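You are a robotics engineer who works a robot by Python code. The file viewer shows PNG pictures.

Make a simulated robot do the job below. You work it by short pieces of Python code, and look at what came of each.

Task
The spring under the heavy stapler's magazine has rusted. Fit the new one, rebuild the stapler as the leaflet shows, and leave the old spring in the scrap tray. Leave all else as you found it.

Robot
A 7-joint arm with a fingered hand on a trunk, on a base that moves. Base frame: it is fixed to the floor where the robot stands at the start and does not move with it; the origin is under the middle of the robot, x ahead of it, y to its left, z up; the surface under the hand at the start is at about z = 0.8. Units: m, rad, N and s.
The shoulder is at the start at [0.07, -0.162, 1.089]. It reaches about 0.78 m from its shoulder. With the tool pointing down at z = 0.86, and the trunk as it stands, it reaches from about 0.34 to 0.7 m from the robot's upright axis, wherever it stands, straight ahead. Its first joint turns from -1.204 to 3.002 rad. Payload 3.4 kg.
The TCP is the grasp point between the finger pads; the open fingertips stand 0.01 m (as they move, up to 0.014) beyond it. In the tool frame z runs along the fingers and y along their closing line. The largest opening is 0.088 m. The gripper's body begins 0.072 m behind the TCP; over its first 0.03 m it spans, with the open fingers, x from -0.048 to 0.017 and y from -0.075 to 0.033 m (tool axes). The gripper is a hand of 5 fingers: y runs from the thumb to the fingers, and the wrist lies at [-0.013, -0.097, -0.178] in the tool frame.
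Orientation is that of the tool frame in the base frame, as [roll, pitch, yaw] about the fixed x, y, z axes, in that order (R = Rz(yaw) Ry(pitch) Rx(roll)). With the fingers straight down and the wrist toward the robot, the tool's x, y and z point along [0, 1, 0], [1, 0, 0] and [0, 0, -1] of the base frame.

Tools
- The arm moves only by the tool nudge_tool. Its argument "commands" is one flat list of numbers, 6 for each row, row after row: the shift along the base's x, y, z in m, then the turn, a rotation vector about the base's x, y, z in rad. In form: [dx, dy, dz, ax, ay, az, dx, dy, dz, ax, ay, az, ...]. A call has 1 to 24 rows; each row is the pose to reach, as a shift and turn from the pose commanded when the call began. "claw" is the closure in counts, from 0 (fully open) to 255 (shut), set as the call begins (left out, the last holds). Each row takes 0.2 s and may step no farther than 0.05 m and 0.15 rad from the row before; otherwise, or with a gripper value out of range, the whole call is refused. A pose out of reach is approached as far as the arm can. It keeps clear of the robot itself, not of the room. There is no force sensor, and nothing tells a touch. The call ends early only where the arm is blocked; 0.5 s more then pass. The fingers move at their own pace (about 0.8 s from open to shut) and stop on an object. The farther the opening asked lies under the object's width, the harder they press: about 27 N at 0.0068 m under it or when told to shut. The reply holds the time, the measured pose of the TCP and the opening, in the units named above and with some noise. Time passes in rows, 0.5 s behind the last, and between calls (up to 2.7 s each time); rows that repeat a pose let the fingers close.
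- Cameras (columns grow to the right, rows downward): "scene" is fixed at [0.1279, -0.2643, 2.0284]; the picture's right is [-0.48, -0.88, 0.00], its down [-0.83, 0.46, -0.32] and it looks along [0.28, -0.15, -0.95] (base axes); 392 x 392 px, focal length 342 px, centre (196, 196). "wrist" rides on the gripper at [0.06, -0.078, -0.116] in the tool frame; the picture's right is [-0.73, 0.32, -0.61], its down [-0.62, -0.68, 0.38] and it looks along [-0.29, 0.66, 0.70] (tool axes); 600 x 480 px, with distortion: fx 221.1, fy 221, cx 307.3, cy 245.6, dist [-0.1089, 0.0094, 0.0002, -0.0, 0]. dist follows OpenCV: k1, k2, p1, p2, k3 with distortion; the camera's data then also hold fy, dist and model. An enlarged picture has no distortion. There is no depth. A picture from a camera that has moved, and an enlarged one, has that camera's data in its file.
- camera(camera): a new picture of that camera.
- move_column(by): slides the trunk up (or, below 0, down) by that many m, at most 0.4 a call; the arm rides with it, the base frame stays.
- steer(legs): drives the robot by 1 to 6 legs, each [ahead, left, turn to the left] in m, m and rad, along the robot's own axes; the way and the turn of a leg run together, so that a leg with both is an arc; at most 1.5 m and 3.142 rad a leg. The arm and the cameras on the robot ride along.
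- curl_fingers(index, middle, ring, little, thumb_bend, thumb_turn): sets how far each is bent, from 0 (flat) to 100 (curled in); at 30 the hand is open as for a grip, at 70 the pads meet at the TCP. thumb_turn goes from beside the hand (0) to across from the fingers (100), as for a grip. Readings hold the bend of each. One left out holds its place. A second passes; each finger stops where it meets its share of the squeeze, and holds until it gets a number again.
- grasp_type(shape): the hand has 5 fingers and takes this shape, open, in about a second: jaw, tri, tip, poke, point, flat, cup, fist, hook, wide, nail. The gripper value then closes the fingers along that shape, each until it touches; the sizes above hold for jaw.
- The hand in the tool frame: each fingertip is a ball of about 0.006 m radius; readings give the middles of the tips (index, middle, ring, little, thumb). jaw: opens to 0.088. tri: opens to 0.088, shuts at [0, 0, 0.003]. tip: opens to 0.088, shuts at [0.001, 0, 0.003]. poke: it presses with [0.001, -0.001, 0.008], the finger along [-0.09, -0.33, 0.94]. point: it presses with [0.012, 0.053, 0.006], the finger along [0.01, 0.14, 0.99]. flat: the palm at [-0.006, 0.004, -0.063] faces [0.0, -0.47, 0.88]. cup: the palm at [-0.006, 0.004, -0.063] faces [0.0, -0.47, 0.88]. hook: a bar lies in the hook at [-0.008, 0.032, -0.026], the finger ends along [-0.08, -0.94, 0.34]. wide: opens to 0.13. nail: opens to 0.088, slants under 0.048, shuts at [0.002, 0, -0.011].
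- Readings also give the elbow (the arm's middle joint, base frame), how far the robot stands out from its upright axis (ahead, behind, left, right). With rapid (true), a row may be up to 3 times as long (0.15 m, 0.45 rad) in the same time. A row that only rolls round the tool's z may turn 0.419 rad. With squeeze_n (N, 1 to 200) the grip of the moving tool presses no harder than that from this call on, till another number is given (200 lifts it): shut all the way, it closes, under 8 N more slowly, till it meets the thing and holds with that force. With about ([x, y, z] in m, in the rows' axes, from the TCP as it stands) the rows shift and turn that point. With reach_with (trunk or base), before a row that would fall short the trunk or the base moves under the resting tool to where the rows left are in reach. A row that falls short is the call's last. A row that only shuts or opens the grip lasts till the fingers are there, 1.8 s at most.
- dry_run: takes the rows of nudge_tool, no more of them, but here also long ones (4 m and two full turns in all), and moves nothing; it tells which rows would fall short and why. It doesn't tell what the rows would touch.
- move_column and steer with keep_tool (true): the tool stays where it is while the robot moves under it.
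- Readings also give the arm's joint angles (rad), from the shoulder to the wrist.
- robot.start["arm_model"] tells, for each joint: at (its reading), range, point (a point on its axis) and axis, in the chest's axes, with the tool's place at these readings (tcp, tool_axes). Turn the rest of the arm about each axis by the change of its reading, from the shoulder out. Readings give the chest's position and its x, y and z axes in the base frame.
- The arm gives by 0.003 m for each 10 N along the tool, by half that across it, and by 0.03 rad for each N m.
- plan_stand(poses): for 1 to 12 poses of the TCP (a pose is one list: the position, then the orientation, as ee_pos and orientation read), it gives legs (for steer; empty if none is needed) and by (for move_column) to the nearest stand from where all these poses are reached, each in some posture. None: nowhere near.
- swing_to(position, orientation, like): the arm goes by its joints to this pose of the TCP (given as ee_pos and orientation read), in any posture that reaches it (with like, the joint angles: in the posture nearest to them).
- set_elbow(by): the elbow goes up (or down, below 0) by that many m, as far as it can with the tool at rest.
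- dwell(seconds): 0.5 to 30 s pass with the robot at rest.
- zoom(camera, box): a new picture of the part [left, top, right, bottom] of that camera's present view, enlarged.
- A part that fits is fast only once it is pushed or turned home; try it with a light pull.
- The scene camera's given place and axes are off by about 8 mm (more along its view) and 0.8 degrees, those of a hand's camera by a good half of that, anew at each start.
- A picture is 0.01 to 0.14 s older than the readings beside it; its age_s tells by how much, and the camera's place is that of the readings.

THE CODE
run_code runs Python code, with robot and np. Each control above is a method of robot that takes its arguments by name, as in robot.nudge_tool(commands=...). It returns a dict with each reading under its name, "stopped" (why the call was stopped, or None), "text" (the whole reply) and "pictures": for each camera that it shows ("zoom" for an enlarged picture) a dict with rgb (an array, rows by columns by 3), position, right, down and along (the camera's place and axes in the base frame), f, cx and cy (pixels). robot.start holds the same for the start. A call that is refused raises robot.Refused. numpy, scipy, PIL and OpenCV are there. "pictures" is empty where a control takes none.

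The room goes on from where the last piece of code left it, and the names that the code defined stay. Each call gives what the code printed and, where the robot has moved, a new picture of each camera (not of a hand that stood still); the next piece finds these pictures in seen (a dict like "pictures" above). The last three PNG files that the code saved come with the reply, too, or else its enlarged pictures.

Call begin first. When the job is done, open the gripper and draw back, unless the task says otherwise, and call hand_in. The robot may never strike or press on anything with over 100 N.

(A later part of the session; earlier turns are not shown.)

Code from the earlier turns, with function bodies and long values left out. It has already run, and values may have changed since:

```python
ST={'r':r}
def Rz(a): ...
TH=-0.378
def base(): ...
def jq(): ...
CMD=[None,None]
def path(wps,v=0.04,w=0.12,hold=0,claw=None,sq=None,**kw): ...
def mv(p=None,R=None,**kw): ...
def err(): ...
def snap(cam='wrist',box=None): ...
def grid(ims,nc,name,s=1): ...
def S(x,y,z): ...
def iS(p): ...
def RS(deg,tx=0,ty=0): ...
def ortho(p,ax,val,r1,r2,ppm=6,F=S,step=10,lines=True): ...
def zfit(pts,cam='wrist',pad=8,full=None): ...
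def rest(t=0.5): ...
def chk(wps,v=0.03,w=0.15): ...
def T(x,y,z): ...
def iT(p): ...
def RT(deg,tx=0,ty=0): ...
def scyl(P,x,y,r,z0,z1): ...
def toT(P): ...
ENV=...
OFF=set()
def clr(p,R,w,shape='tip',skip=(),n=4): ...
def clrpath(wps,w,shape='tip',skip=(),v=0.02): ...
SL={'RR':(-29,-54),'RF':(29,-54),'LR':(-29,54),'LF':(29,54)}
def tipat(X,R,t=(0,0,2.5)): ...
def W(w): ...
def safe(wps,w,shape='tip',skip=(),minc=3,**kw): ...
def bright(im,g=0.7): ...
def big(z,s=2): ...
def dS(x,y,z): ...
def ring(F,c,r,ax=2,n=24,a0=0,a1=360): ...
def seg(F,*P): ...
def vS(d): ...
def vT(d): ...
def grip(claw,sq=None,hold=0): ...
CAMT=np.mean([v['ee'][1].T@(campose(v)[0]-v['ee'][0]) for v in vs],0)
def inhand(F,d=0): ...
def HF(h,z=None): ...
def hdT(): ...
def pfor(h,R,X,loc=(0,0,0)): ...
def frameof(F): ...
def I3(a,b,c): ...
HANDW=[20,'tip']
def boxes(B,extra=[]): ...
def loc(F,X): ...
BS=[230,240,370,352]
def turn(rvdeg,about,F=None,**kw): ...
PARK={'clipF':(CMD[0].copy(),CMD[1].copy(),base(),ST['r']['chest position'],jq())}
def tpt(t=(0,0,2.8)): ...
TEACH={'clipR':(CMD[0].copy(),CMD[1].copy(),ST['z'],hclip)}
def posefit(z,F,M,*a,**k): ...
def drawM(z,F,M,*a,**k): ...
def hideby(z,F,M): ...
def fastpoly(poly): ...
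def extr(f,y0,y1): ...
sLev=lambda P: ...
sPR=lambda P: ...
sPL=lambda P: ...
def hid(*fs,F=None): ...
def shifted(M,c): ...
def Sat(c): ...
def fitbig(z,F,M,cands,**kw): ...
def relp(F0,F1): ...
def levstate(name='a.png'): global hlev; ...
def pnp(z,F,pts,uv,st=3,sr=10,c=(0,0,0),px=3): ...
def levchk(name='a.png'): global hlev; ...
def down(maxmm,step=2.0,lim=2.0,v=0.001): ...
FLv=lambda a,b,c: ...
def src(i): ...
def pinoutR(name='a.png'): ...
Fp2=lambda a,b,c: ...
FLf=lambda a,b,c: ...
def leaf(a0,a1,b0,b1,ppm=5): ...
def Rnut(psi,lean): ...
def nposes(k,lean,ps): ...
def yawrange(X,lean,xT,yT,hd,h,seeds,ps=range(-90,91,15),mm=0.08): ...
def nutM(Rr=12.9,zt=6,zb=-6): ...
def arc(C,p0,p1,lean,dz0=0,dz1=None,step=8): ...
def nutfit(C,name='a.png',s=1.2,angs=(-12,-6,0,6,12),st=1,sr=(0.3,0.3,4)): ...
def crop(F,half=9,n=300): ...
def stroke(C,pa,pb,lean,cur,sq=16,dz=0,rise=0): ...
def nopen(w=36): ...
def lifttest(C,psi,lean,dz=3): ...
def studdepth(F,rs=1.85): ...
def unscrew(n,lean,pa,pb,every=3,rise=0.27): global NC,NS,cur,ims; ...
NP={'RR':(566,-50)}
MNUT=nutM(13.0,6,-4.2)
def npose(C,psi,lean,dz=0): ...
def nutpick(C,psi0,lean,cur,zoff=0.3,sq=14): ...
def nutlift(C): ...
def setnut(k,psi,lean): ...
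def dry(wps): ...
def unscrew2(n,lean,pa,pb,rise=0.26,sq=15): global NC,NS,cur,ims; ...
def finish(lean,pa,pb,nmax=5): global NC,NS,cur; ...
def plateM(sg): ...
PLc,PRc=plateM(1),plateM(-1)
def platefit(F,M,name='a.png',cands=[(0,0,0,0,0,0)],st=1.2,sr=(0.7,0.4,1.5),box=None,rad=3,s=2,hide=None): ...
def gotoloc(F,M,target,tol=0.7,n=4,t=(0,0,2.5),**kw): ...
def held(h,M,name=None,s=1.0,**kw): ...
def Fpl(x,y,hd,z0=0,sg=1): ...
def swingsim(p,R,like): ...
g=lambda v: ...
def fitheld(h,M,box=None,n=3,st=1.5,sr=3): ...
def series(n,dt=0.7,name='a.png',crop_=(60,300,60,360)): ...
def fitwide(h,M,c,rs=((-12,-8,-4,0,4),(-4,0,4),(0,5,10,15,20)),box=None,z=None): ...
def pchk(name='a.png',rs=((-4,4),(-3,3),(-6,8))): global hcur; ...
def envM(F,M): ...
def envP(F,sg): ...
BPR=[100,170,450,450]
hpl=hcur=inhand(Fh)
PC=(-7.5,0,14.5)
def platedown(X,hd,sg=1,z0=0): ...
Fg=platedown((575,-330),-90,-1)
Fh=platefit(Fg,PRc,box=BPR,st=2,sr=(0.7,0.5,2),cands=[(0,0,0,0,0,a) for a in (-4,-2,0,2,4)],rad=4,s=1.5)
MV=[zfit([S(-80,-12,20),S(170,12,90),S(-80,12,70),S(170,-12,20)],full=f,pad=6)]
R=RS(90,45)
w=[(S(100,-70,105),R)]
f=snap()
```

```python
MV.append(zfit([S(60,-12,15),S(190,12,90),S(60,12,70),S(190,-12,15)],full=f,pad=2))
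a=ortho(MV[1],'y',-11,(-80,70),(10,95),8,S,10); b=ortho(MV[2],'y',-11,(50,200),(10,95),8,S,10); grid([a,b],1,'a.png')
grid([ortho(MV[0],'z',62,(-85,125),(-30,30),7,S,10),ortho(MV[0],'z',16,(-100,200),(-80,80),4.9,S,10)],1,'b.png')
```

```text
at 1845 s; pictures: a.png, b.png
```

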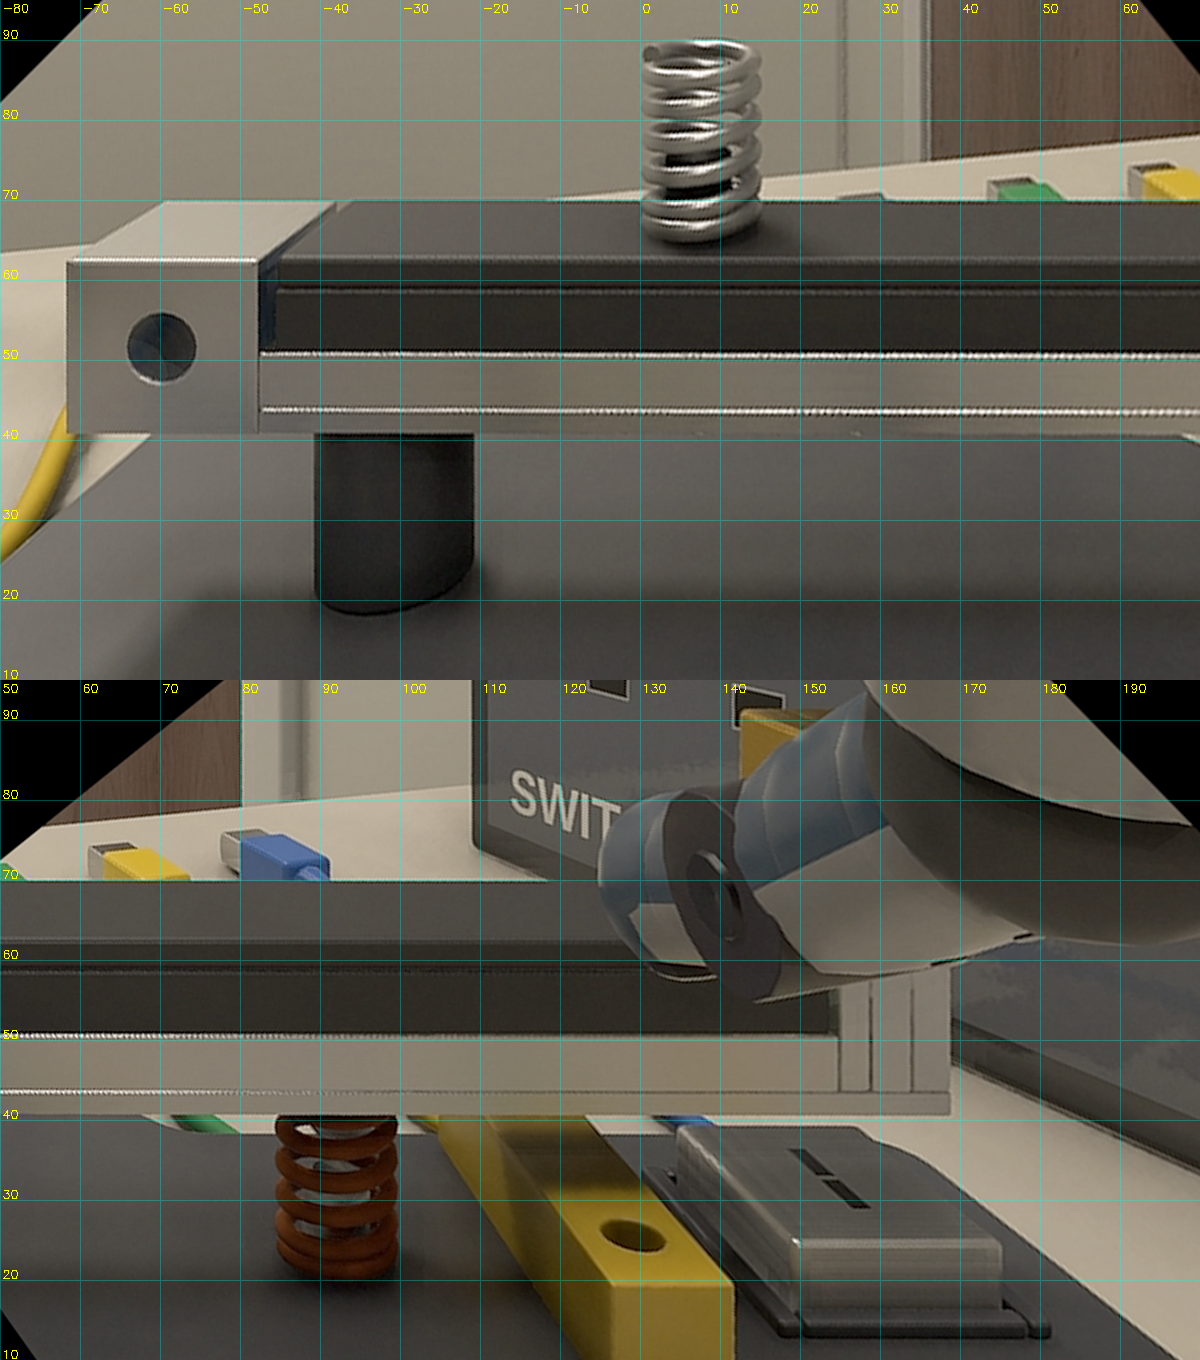

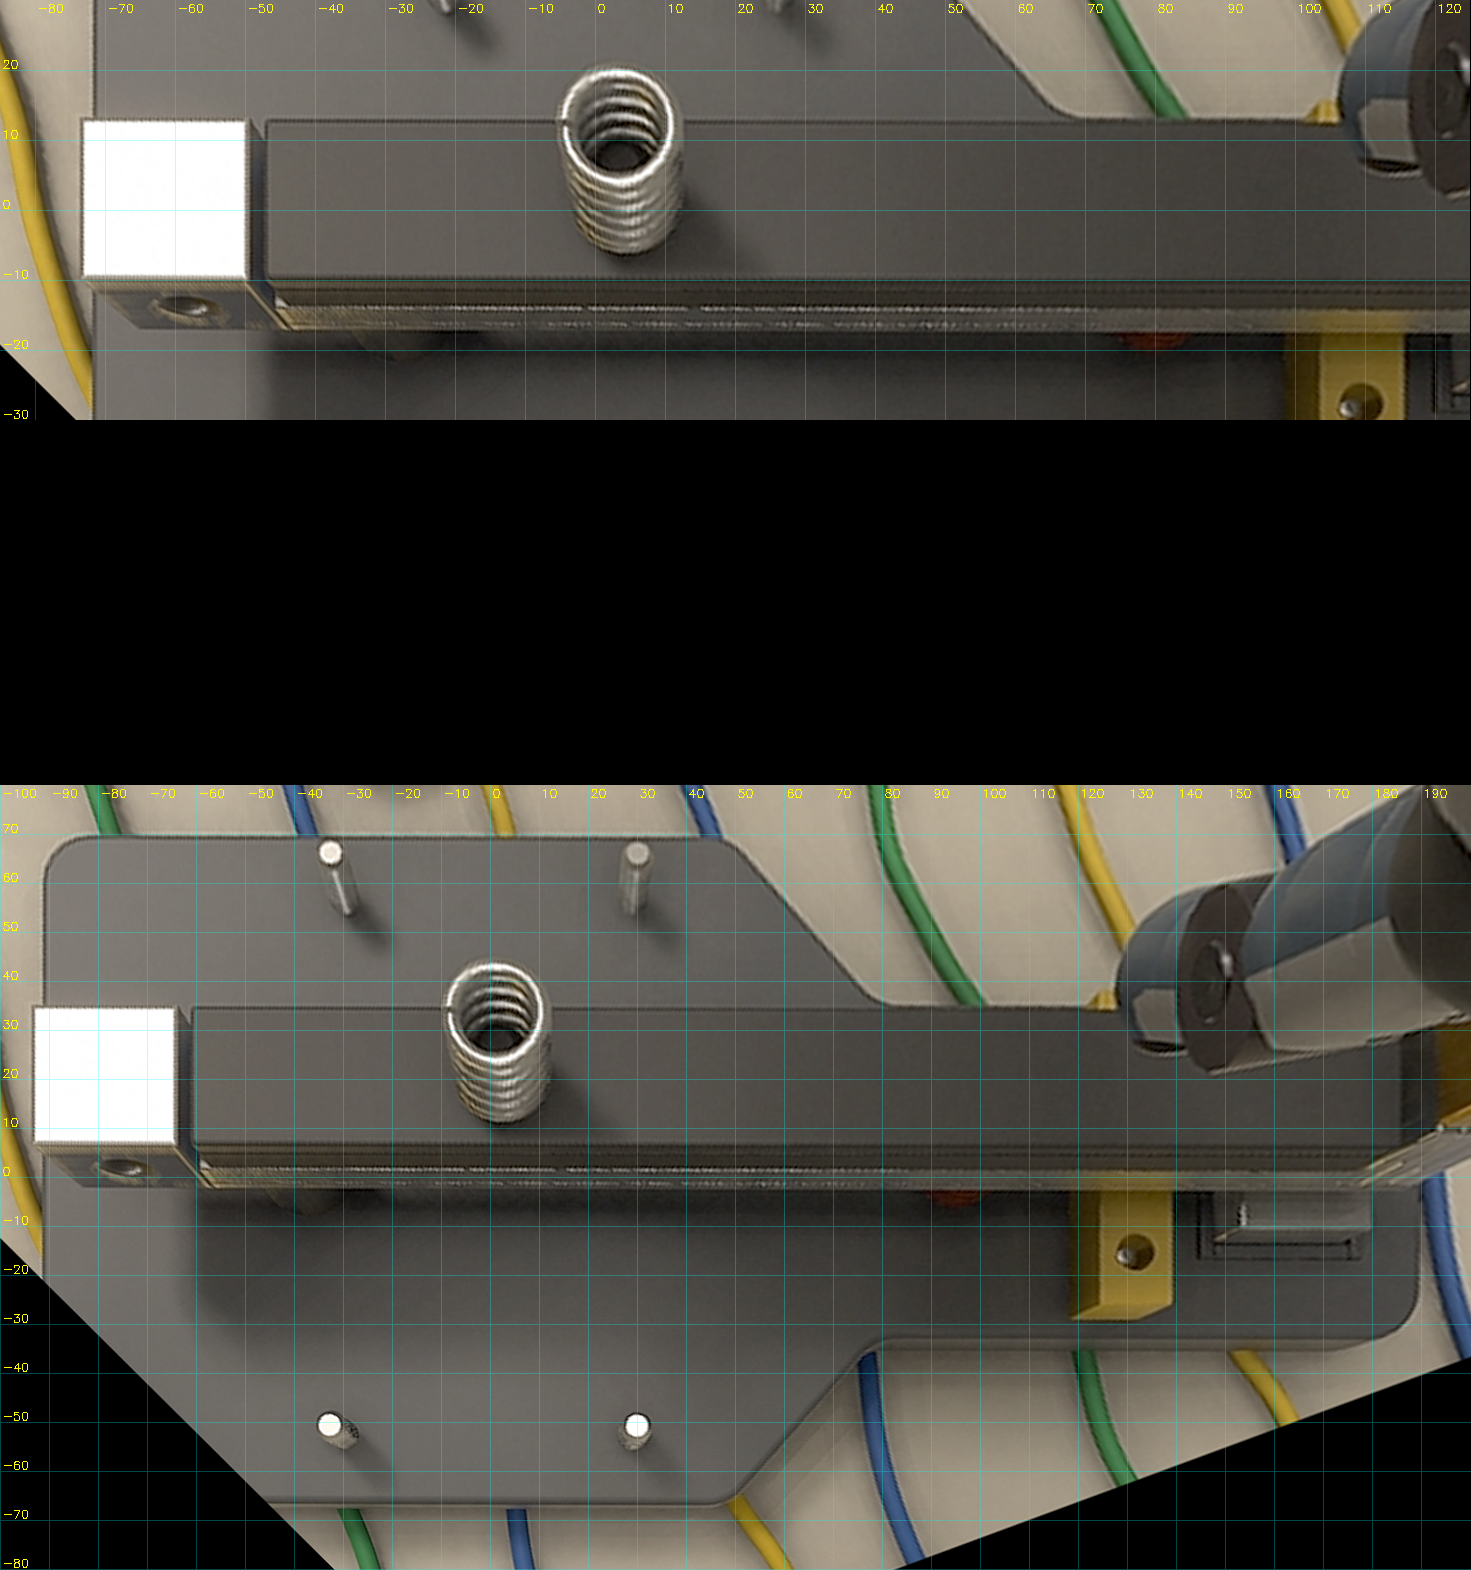

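```python
MAGB=[((-73.4,-11,40.6),(-49.6,11,62.6)),((-49.6,-11,40.6),(167,11,50.6)),((-47.2,-11,50.6),(152,11,62.6)),((153,-11,50.6),(167,11,68)),((153,-11,68),(167,11,86))]
MMAG0=boxes(MAGB,ring(I3,(-61.5,-11,51.6),4.3,1,n=12)+ring(I3,(-61.5,11,51.6),4.3,1,n=12)); MMAG0['far']=60; MMAG0['dd']=1
MC=np.array((56,0,46.)); MMAG=shifted(MMAG0,MC)
Lb=[]
for sg in (1,-1):
    Lb+=seg(I3,(-80,68*sg,15.5),(44,68*sg,15.5))+seg(I3,(52,63.5*sg,15.5),(74,38*sg,15.5))+seg(I3,(84,34.3*sg,15.5),(178,34.3*sg,15.5))
Lb+=seg(I3,(-91,-58,15.5),(-91,58,15.5))
for x,y in SL.values(): Lb+=ring(I3,(x,y,33.8),1.9,n=10)
MBASE=dict(L=Lb)
R=RS(90); safe([(S(80,-50,150),RS(90,20)),(tipat(S(56,0,95),R),R)],34,claw=W(34)); HANDW[0]=34; rest()
BM=[110,150,460,430]
z=snap('wrist',BM); ST['z']=z; Fm,_=posefit(z,Sat(MC),MMAG,1,0.5,rad=3,ds=1.2); hd=hideby(z,Fm,MMAG); Fb,_=posefit(z,S,MBASE,1,0.2,rad=3,ds=0.6,hide=hd)
print(relp(S,Fm),relp(S,Fb),relp(Fb,Fm)); zb=big(z,2); drawM(zb,Fm,MMAG); drawM(zb,Fb,MBASE,(255,0,0),hd); grid([zb['rgb']],1,'a.png')
```

```text
(array([56.9,  0.2, 46.4]), array([-0.6,  0.1, -0.2])) (array([0.3, 0.9, 1.2]), array([-0.2, -0.1, -0.2])) (array([56.6, -0.7, 45.1]), array([-0.4,  0.2, -0. ]))
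at 1848 s; pictures: scene, wrist, a.png
```

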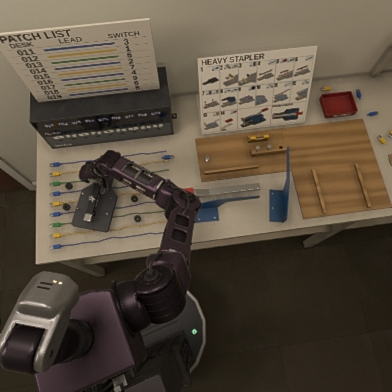

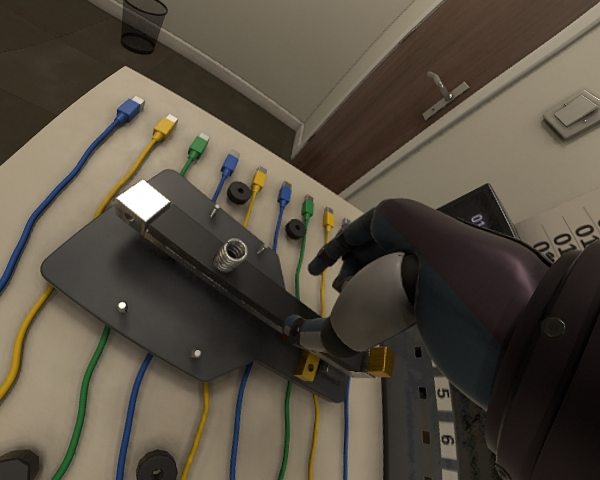

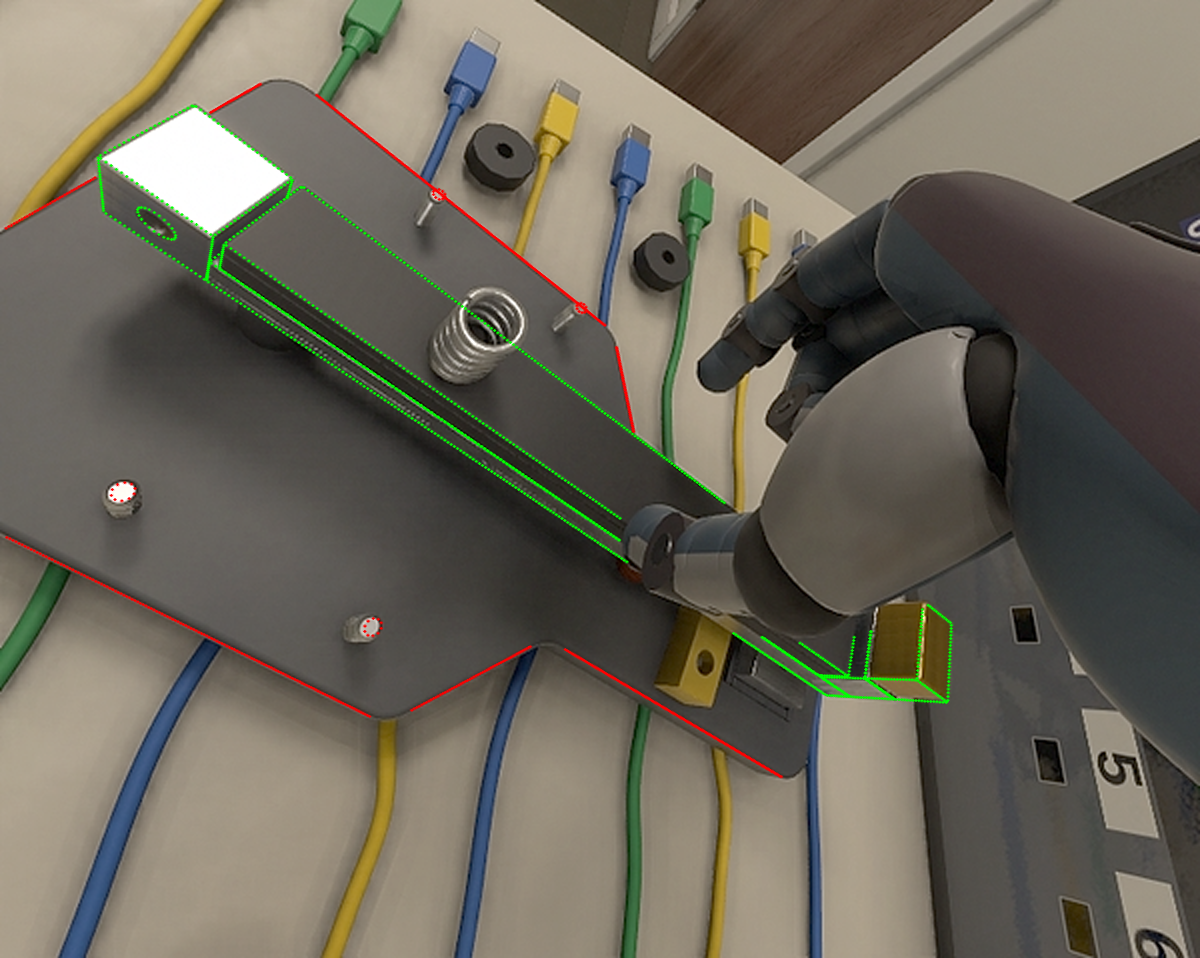

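```python
def magbase(F0,name='a.png',s=1.5,sr=1.0,cands=[(0,0,0,0,0,0)],st=1):
    z=snap('wrist',BM); ST['z']=z; F0=HF(F0,z) if isinstance(F0,tuple) else F0
    Fm=fitbig(z,F0,MMAG,cands,st=st,sr=sr,rad=2.5,ds=1.2); Fm,_=posefit(z,Fm,MMAG,st,sr,rad=1,ds=1.2,coarse=False); hd=hideby(z,Fm,MMAG); Fb,_=posefit(z,S,MBASE,1,0.2,rad=3,ds=0.6,hide=hd)
    zb=big(z,s); drawM(zb,Fm,MMAG); drawM(zb,Fb,MBASE,(255,0,0),hd); ST['zb']=zb
    if name: grid([zb['rgb']],1,name)
    print('  mag in base',*relp(Fb,Fm),'tip at',loc(Fm,tpt()).round(1),'err',vS(err()[0]),ST['r']['grip_width']); return Fm,Fb
BM=[100,140,475,440]
for tgt in [(0,0,22),(0,0,6),(0,0,0.3),(0,0,0.3)]:
    Fm,Fb=magbase(Sat(MC),None); e=np.array(tgt)-loc(Fm,tpt()); mv(CMD[0]+(e*np.where(np.abs(e)>2,1,0.8))@frameof(Fm)[1],v=0.003)
Fm,Fb=magbase(Sat(MC),None)
grip(255,sq=5,hold=2); grip(255,sq=14,hold=1); HANDW[0]=18; Fm,Fb=magbase(Sat(MC),'a.png'); hmag=hcur=inhand(Fm); TEACH['mag']=(CMD[0].copy(),CMD[1].copy(),ST['z'],hmag,base(),ST['r']['chest position'],jq(),relp(Fb,Fm))
for dz in (2,2):
    mv(CMD[0]+[0,0,dz/1000],v=0.001); Fm,Fb=magbase(hcur,'b.png',sr=2); hcur=inhand(Fm)
```

```text
mag in base [56.9 -0.6 45.3] [-0.6  0.4 -0. ] tip at [ 0.  -0.  46.4] err [-0.4 -0.5 -1.1] 0.0346
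  mag in base [56.8 -1.5 46.2] [-0.1 -0.2 -0.1] tip at [ 0.3 -0.2 22.8] err [ 0.3 -1.4  0.1] 0.0346
  mag in base [56.4 -1.2 46.5] [-0.3 -0.2  0. ] tip at [0.8 1.  5.4] err [ 1.2  0.7 -1.4] 0.0346
  mag in base [56.6 -1.4 47.3] [0.3 0.1 0.2] tip at [-0.6 -0.2 -0.1] err [ 0.1 -0.4 -1. ] 0.0346
  mag in base [56.7 -1.4 47.3] [0.3 0.1 0.2] tip at [ 0.5 -0.5  0.3] err [ 1.4 -0.1 -0. ] 0.0346
grip 0.0176 [61.0, 99.0, 99.0, 100.0, 61.0, 100.0] [[-0.0002, 0.0144, 0.0042], [-0.0072, -0.0035, -0.0471], [0.0001, -0.0158, 0.0021]]
grip 0.0211 [62.0, 100.0, 100.0, 100.0, 62.0, 100.0] [[0.0111, 0.0128, 0.0037], [-0.0073, -0.002, -0.0488], [0.0017, -0.0172, 0.0039]]
  mag in base [56.4 -0.9 46.7] [-0.4  0.5  0. ] tip at [2.9 1.1 0.4] err [ 2.   0.7 -0.9] 0.0211
  mag in base [55.2 -0.4 47.5] [ 0.2  0.3 -0. ] tip at [ 1.7 -0.7 -0.1] err [ 0.5 -0.3 -1.5] 0.0157
  mag in base [57.6  1.2 49.3] [1.  0.9 0.3] tip at [-0.6 -2.  -0.8] err [-0.2  0.9 -2.8] 0.0157
at 1857 s; pictures: scene, wrist, a.png, b.png
```

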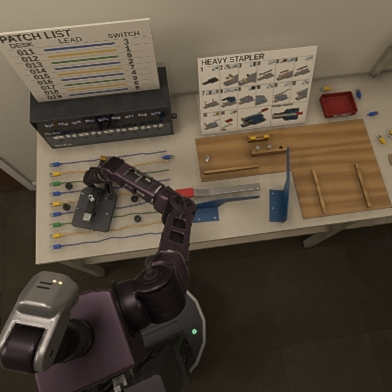

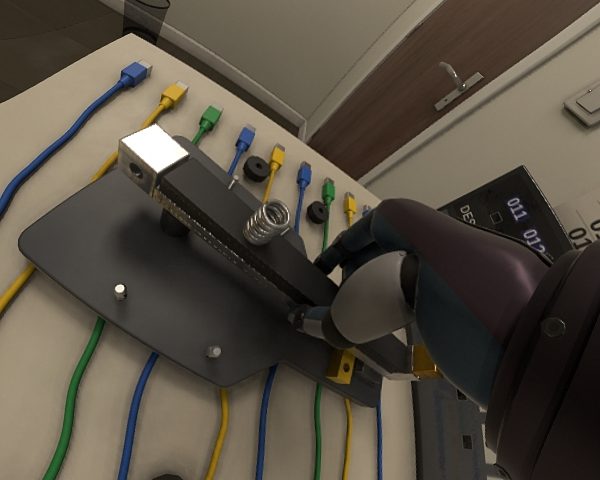

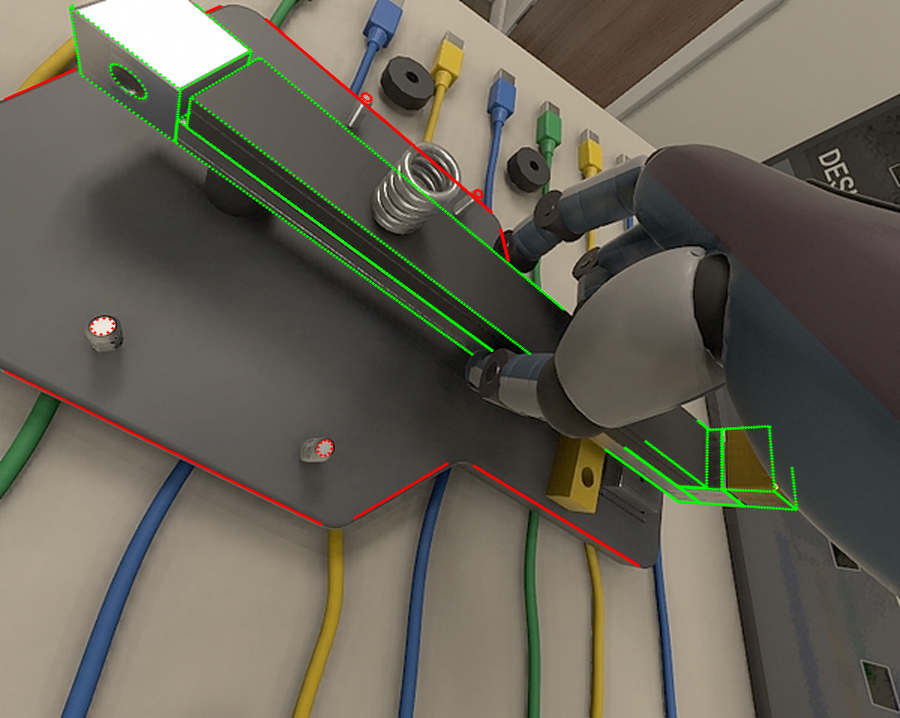

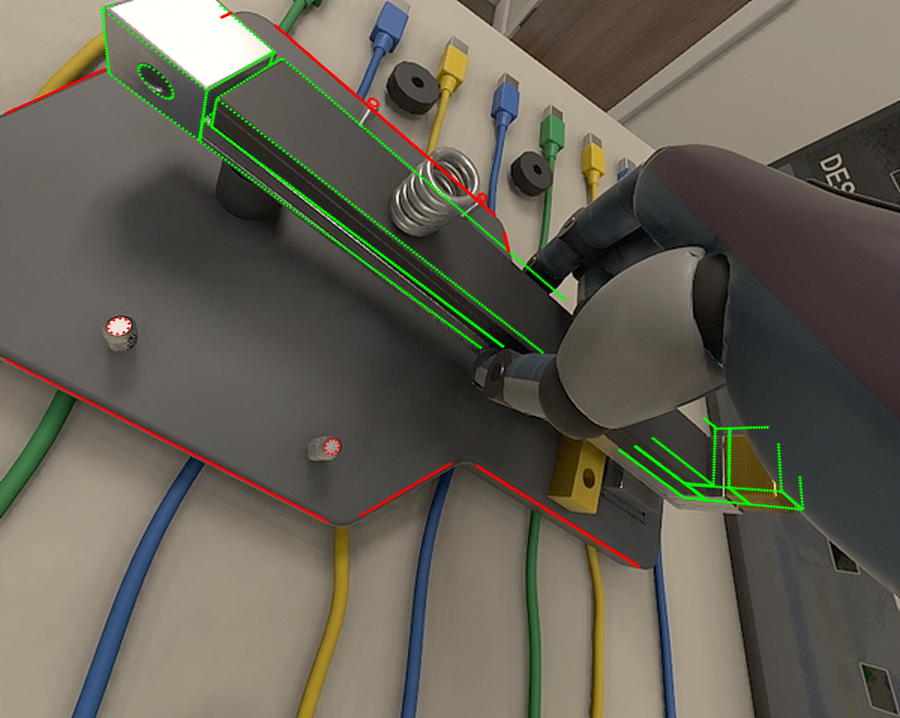

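```python
print(np.round(np.array(ST['r']['fingertips'])*1000,1),ST['r']['bend']); BM=[85,110,485,430]
Fm,Fb=magbase(Sat(MC+[0,0,2]),'a.png',sr=2,s=2,cands=[(0,0,0,a,b,c) for a in (-4,0,4) for b in (-2,0,2,4) for c in (-1.5,0,1.5)])
```

```text
[[  0.3  13.7   3. ]
 [ -7.3  -2.  -48.8]
 [-21.1  -3.8 -55.1]
 [-30.9  -4.3 -58.4]
 [  0.3 -16.1   2.2]] [62.0, 100.0, 100.0, 100.0, 62.0, 100.0]
  mag in base [57.1 -0.4 47.6] [-0.2  0.9 -1.3] tip at [-0.  -0.3  0.9] err [-0.2  0.9 -2.8] 0.0157
at 1857 s; pictures: a.png
```

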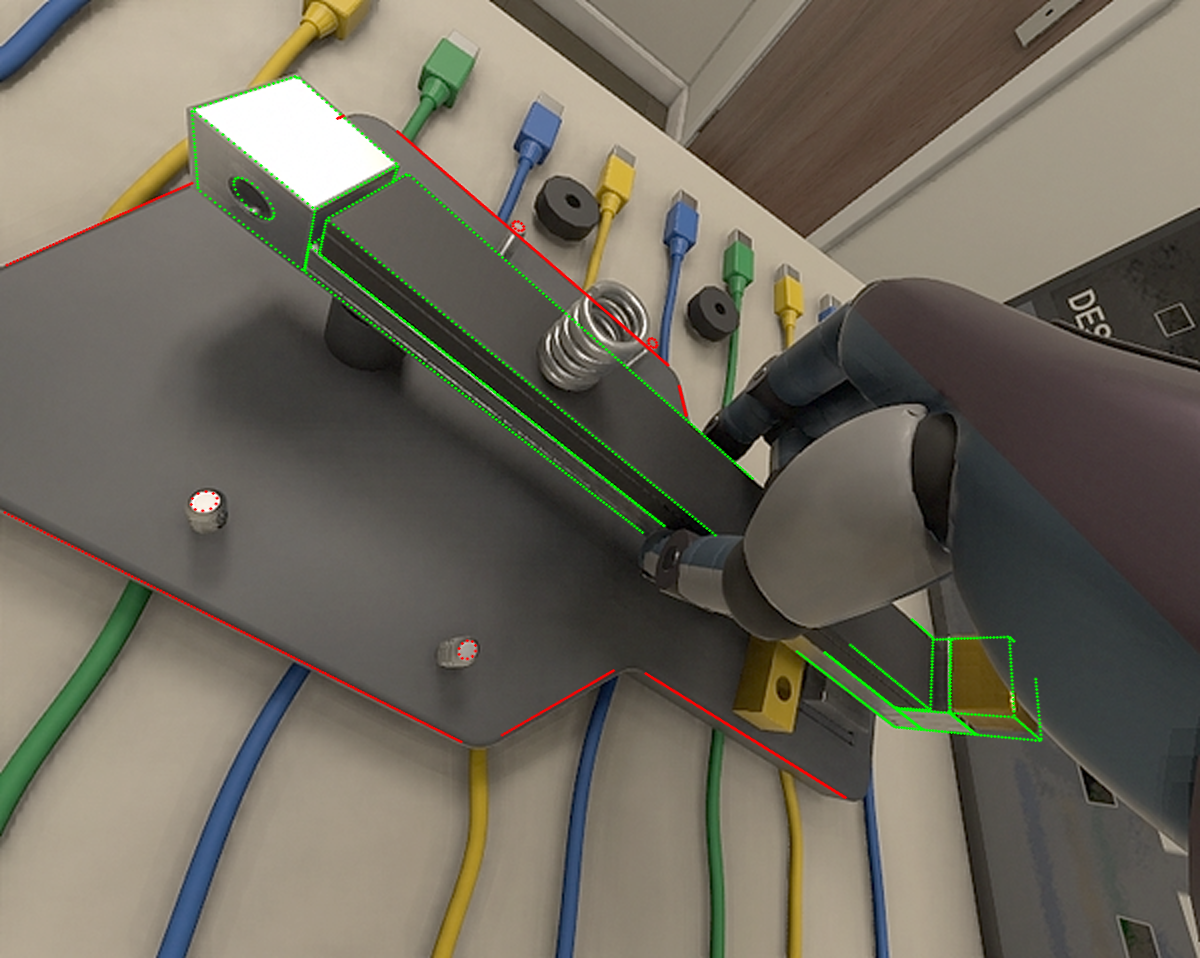

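```python
hcur=inhand(Fm)
for dz in (2,2):
    mv(CMD[0]-[0,0,dz/1000],v=0.001); Fm,Fb=magbase(hcur,None,sr=2,cands=[(0,0,0,0,b,c) for b in (-1,0) for c in (0,1)]); hcur=inhand(Fm)
mv(claw=W(34),hold=1); HANDW[0]=34; Fm,Fb=magbase(Sat(MC),'a.png',cands=[(0,0,0,0,0,c) for c in (-1,0,1)])
safe([(CMD[0]+[0,0,0.05],None)],34,minc=1,v=0.006); rest(); Fm,Fb=magbase(Sat(MC),'b.png',cands=[(0,0,0,0,0,c) for c in (-1,0,1)])
```

```text
mag in base [56.3 -1.4 47.3] [ 0.2  0.3 -0.8] tip at [ 0.3 -0.5  1.3] err [ 1.3 -0.1 -1.7] 0.0157
  mag in base [56.7 -0.2 45.7] [-0.  -0.4 -1.2] tip at [ 0.5 -0.5  1.3] err [ 0.8 -0.1 -0.1] 0.0157
  mag in base [56.9 -0.5 46. ] [-0.3 -0.3 -1.1] tip at [ 0.5 -0.8  0.7] err [ 1.  -0.4 -0.4] 0.033
  mag in base [57.  -1.8 46.5] [-0.3  0.1 -0.6] tip at [ 0.1 -1.8 50.5] err [ 1.1 -1.4 -1.5] 0.0328
at 1862 s; pictures: scene, wrist, a.png, b.png
```

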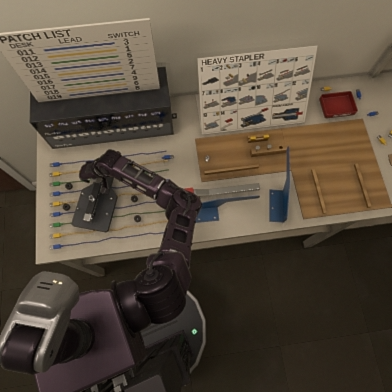

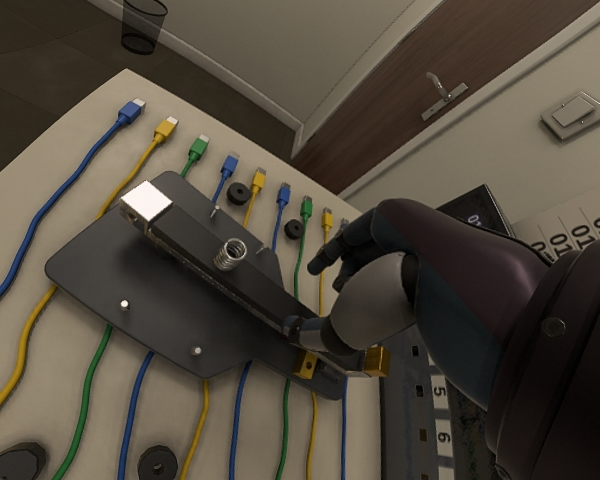

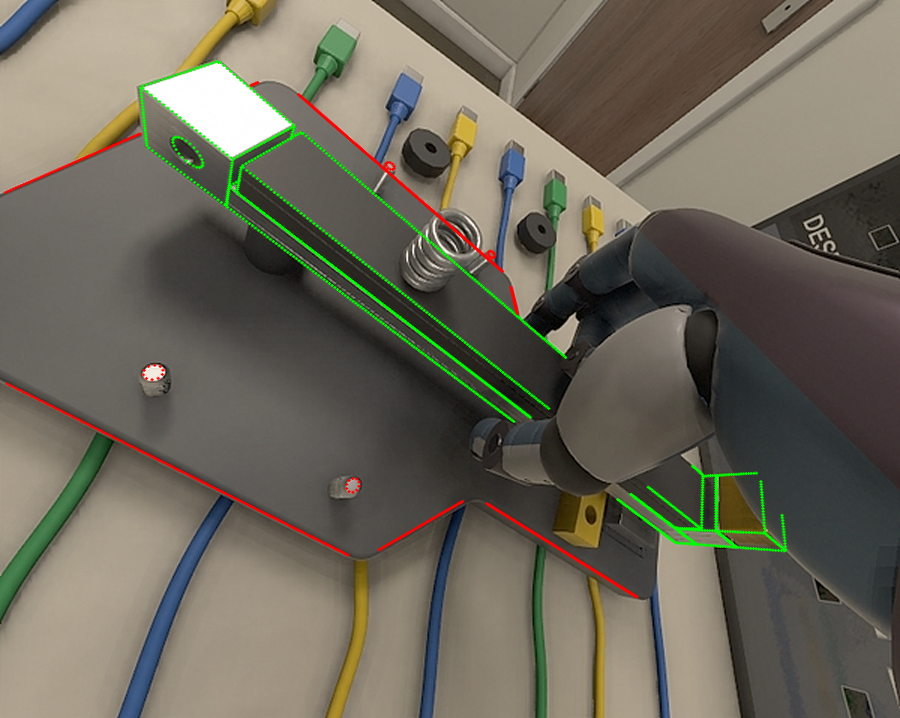

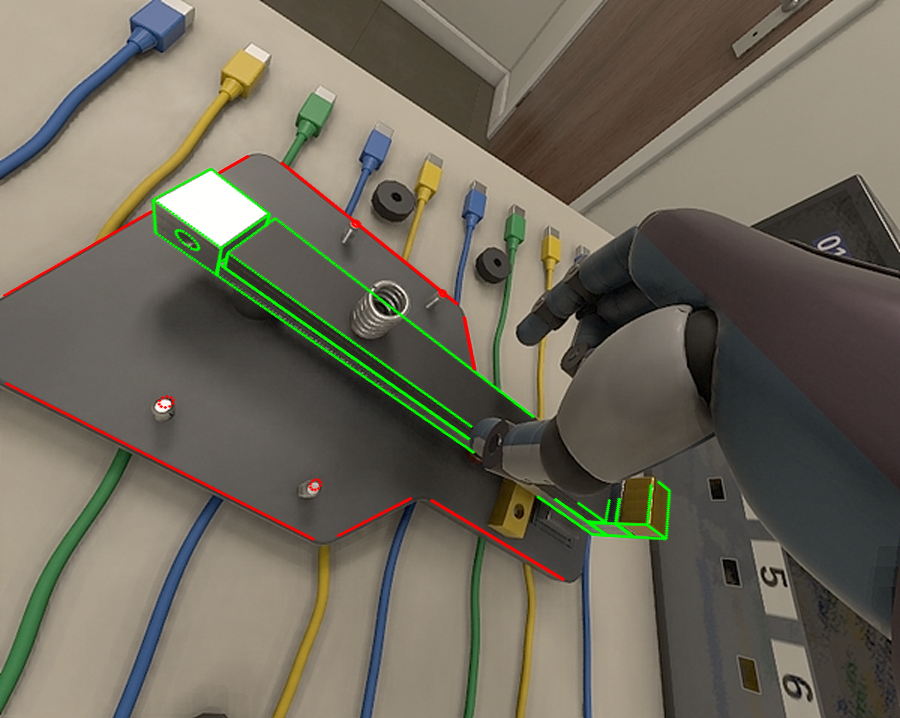

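```python
C=T(*NP['RR'],9.5); w=[(S(30,-100,130),RS(90)),npose(C,85,0,40),npose(C,85,0,16)]; print(chk(w+[npose(C,85,0)]),clrpath(w,37)); safe(w,37,claw=W(37)); HANDW[0]=37; rest()
psi=nutpick(C,85,0,85,zoff=1.0,sq=12); print(psi); mv(CMD[0]+[0,0,0.035],v=0.005)
Fh=nutfit(CMD[0]+CMD[1]@[0,0,0.0035],'a.png',sr=(3,3,4)); hn=inhand(Fh); print(jq())
```

```text
(0.437, 0.946, array([ 0.4 ,  0.96, -1.11,  1.81,  0.9 , -0.56, -0.12])) (8.6, 'index', 'pRR')
   nut [ -21.9 -161.1    8.6] [ 0.2 -0.3  5. ] tip-nut [ 2.5  0.4 15.5] err [ 1.3  0.  -0.7] [-0.1  0.1 -0.1] w 0.0347
   nut [ -19.9 -160.3    9.6] [ 0.3 -0.5  4.9] tip-nut [ 1.8 -0.7 -1.2] err [ 1.  -0.3 -1.3] [ 0.1  0.2 -0.2] w 0.0347
   nut [ -21.5 -160.4    9.6] [-0.3  0.2  5. ] tip-nut [ 0.8 -0.5 -0.2] err [ 0.5  0.1 -1.1] [ 0.1  0.2 -0.2] w 0.0347
   nut [ -21.  -160.6    9. ] [-0.2 -0.2  4.6] tip-nut [ 0.6 -0.6  0.3] err [ 0.7 -0.2 -1.2] [ 0.1  0.2 -0.2] w 0.0227
80.0
   nut [ -21.6 -160.6   45.9] [-2.   0.1  5.7] tip-nut [ 1.4  0.1 -0.6] err [-0.3  0.6 -1.3] [ 0.   0.1 -0.2] w 0.0203
[ 0.251  0.944 -0.841  1.96   0.812 -0.756 -0.014]
at 1870 s; pictures: scene, wrist, a.png
```

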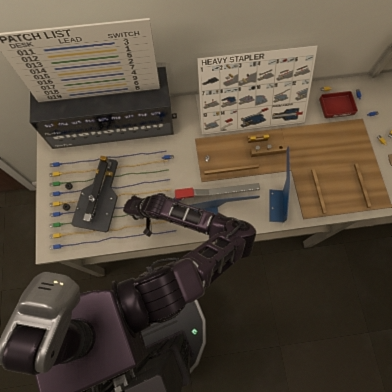

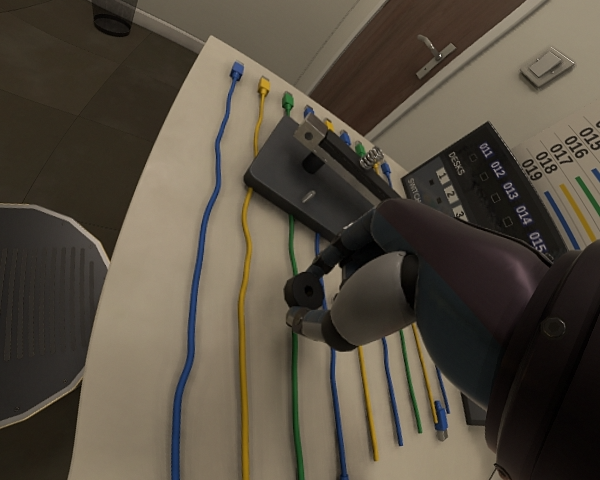

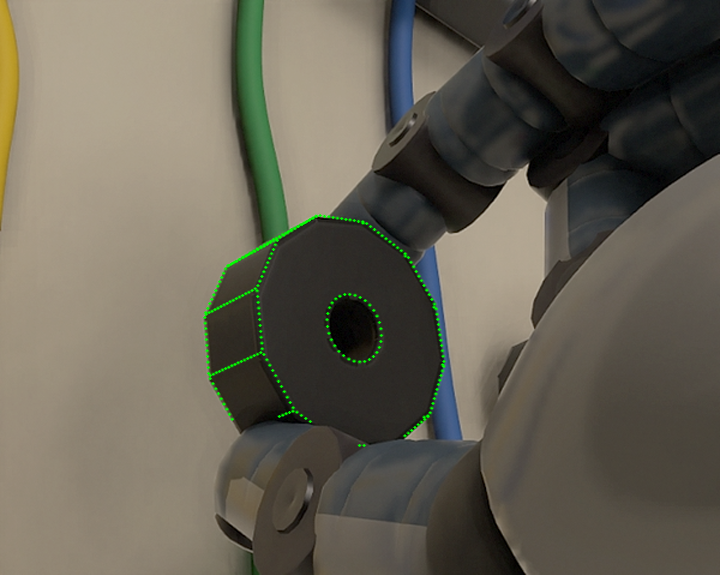

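```python
OFF.add('pRR'); R=CMD[1]; safe([(pfor(hn,R,T(*NP['RF'],52)),R)],22,v=0.01); rest()
z=snap('wrist',BS); ST['z']=z; Fh,_=posefit(z,HF(hn,z),MNUT,0.5,1,rad=1); hd=hideby(z,Fh,MNUT)
Fl=fitbig(z,Sat(iS(T(*NP['RF'],9.3))),MNUT,[(0,0,0,0,0,a) for a in (-10,-3,4,10)],st=(1.5,1.5,0.4),sr=(0.2,0.2,4),rad=3,hide=hd); zb=big(z,1.5); drawM(zb,Fh,MNUT); drawM(zb,Fl,MNUT,(255,0,0),hd); grid([zb['rgb']],1,'b.png')
d=Fl(0,0,0)-Fh(0,0,0); print(vT(d),iT(Fl(0,0,0)))
if np.linalg.norm(d[:2])<0.005:
    mv(CMD[0]+[d[0],d[1],d[2]+0.020],v=0.004); down(7.5,step=1.5,lim=1.5); nopen(37); mv(CMD[0]+[0,0,0.02],v=0.004)
    Fh=nutfit(T(*NP['RF'],25.3),'a.png',st=2,s=1.5); print(iT(Fh(0,0,0))); STK=Fh(0,0,0)
```

```text
[ -0.5   1.8 -41.2] [645.1926 -45.6012   9.249 ]
   down 1.5 lag -0.3 (start -1.1 ) z 31.1
   down 3.0 lag -1.0 (start -1.1 ) z 28.9
   down 4.5 lag 0.4 (start -1.1 ) z 28.8
   down 6.0 lag -0.4 (start -1.1 ) z 26.5
   down 7.5 lag 0.2 (start -1.1 ) z 25.6
   nut [  48.5 -131.5   23.5] [-0.2  0.1  6.4] tip-nut [ 2.7  0.4 17.1] err [ 0.2 -1.5 -0.7] [ 0.   0.1 -0.2] w 0.0381
[644.1705 -43.8535  23.4582]
at 1881 s; pictures: scene, wrist, b.png, a.png
```

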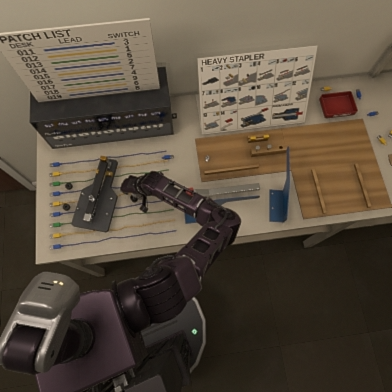

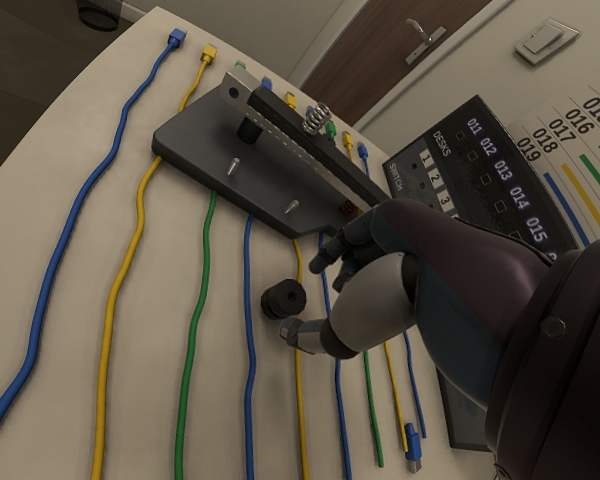

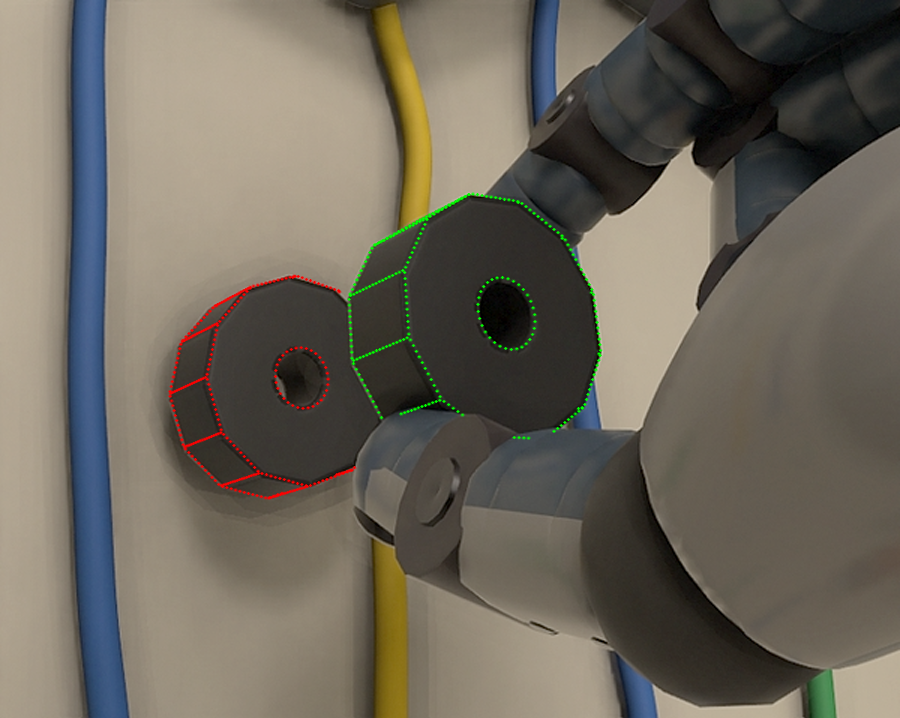

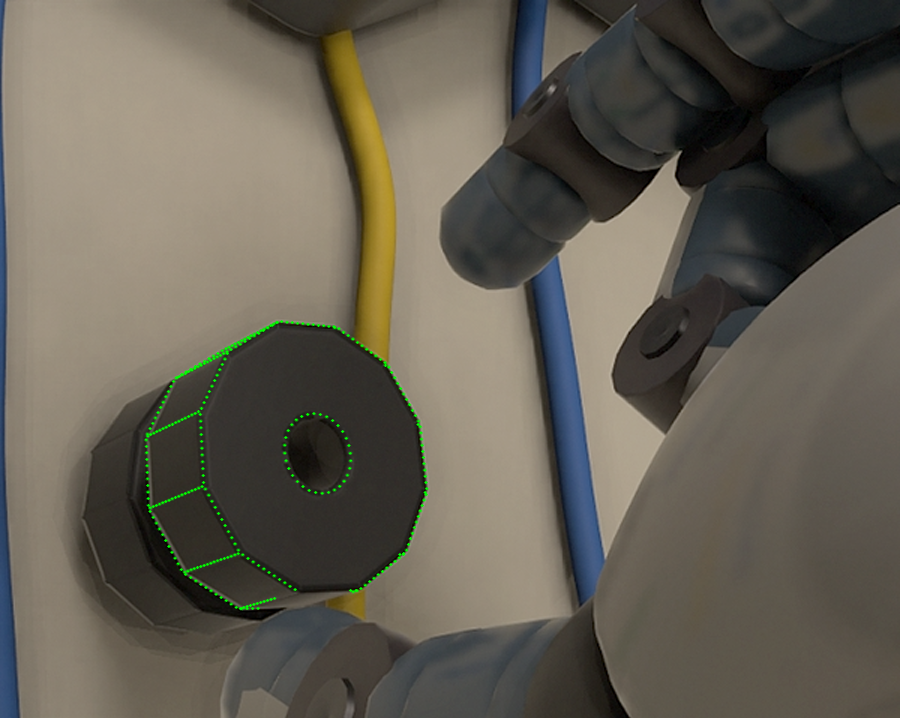

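```python
ENV['pRF']=lambda P:scyl(toT(P),644.5,-44.5,13,0,30)
R=RS(90); GP=np.array((44,0,0.)); print(clr(tipat(S(100,0,46),R),R,34,n=5))
safe([(CMD[0]+[0,0,0.06],None),(tipat(S(100,0,105),R),R),(tipat(S(100,-1,72),R),R)],34,claw=W(34)); HANDW[0]=34; rest(); BM=[40,70,440,390]
for tgt in [(44,0,8),(44,0,0.3),(44,0,0.3)]:
    Fm,Fb=magbase(Sat(MC),None,cands=[(0,0,0,0,0,c) for c in (-1,0)]); e=np.array(tgt)-loc(Fm,tpt()); mv(CMD[0]+(e*np.where(np.abs(e)>2,1,0.8))@frameof(Fm)[1],v=0.003)
grip(255,sq=12,hold=3); HANDW[0]=18; Fm,Fb=magbase(Sat(MC),'b.png',cands=[(0,0,0,0,0,c) for c in (-1,0)]); hmag=hcur=inhand(Fm); TEACH['mag2']=(CMD[0].copy(),CMD[1].copy(),ST['z'],hmag,base(),ST['r']['chest position'],jq(),relp(Fb,Fm))
PV=S(-46,0,40.6); ims=[]
for a in (1.4,1.4,1.4,1.4):
    turn((0,-a,0),PV,S,v=0.001); Fm,Fb=magbase(hcur,None,sr=1.5,s=1.2,cands=[(0,0,0,0,b,c) for b in (0,1) for c in (-1,0,1)]); hcur=inhand(Fm); ims.append(ST['zb']['rgb']); print('     peg at',loc(Fb,Fm(-92.3,0,-5.4)).round(1),loc(Fb,Fm(37.5,0,-5.4)).round(1),ST['r']['fingertips'][0])
    if vS(err()[0])[2]<-4.5: break
grid(ims,2,'a.png')
```

```text
[(5.7, 'little', 'mag'), (6.0, 'index', 'mag'), (6.0, 'middle', 'mag'), (6.0, 'thumb', 'mag'), (11.0, 'ring', 'mag')]
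  mag in base [57.2 -1.8 47. ] [-0.1  0.2 -0.4] tip at [40.8 -1.4 24.3] err [-3.  -0.1 -0.6] 0.0333
  mag in base [55.6 -1.9 47.1] [-0.7 -0.3 -0.9] tip at [48.5  1.7  7.1] err [ 0.7  0.8 -1.2] 0.0333
  mag in base [57.  -1.8 46.7] [-0.1 -0.1 -0.5] tip at [42.4  0.7  0.8] err [-0.8 -0.3 -1.4] 0.0333
grip 0.0148 [62.0, 100.0, 100.0, 100.0, 62.0, 100.0] [[0.0019, 0.0143, 0.0046], [-0.0068, -0.0026, -0.049], [0.0011, -0.016, 0.0033]]
  mag in base [56.5 -1.1 45.9] [-0.5  0.3 -0.3] tip at [45.2  0.  -0.3] err [ 1.4  0.2 -1.5] 0.0148
  mag in base [56.7 -2.1 48.2] [-0.5 -0.8 -0.8] tip at [45.   0.3 -0.3] err [ 1.1 -0.9 -2.3] 0.0148
     peg at [-35.5  -0.8  41.5] [94.3 -2.7 43.3] [0.0019, 0.0143, 0.0046]
  mag in base [56.4 -1.7 50. ] [-0.7 -1.8 -0.7] tip at [45.2  0.3 -0.2] err [ 0.1 -0.3 -3.4] 0.0148
     peg at [-35.7  -0.6  41.7] [94.1 -2.3 45.8] [0.0019, 0.0143, 0.0046]
  mag in base [55.7 -2.8 54.3] [-0.3 -4.  -0.7] tip at [45.1  0.4 -0.3] err [ 1.6  0.5 -1.5] 0.0148
     peg at [-36.   -1.7  42.5] [93.5 -3.3 51.6] [0.0019, 0.0143, 0.0046]
  mag in base [56.2 -1.8 55.7] [-0.4 -4.6 -0.6] tip at [44.9  0.3 -0.1] err [ 1.9  0.1 -0.6] 0.0148
     peg at [-35.3  -0.8  42.9] [94.1 -2.2 53.3] [0.0019, 0.0143, 0.0046]
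at 1893 s; pictures: scene, wrist, b.png, a.png
```

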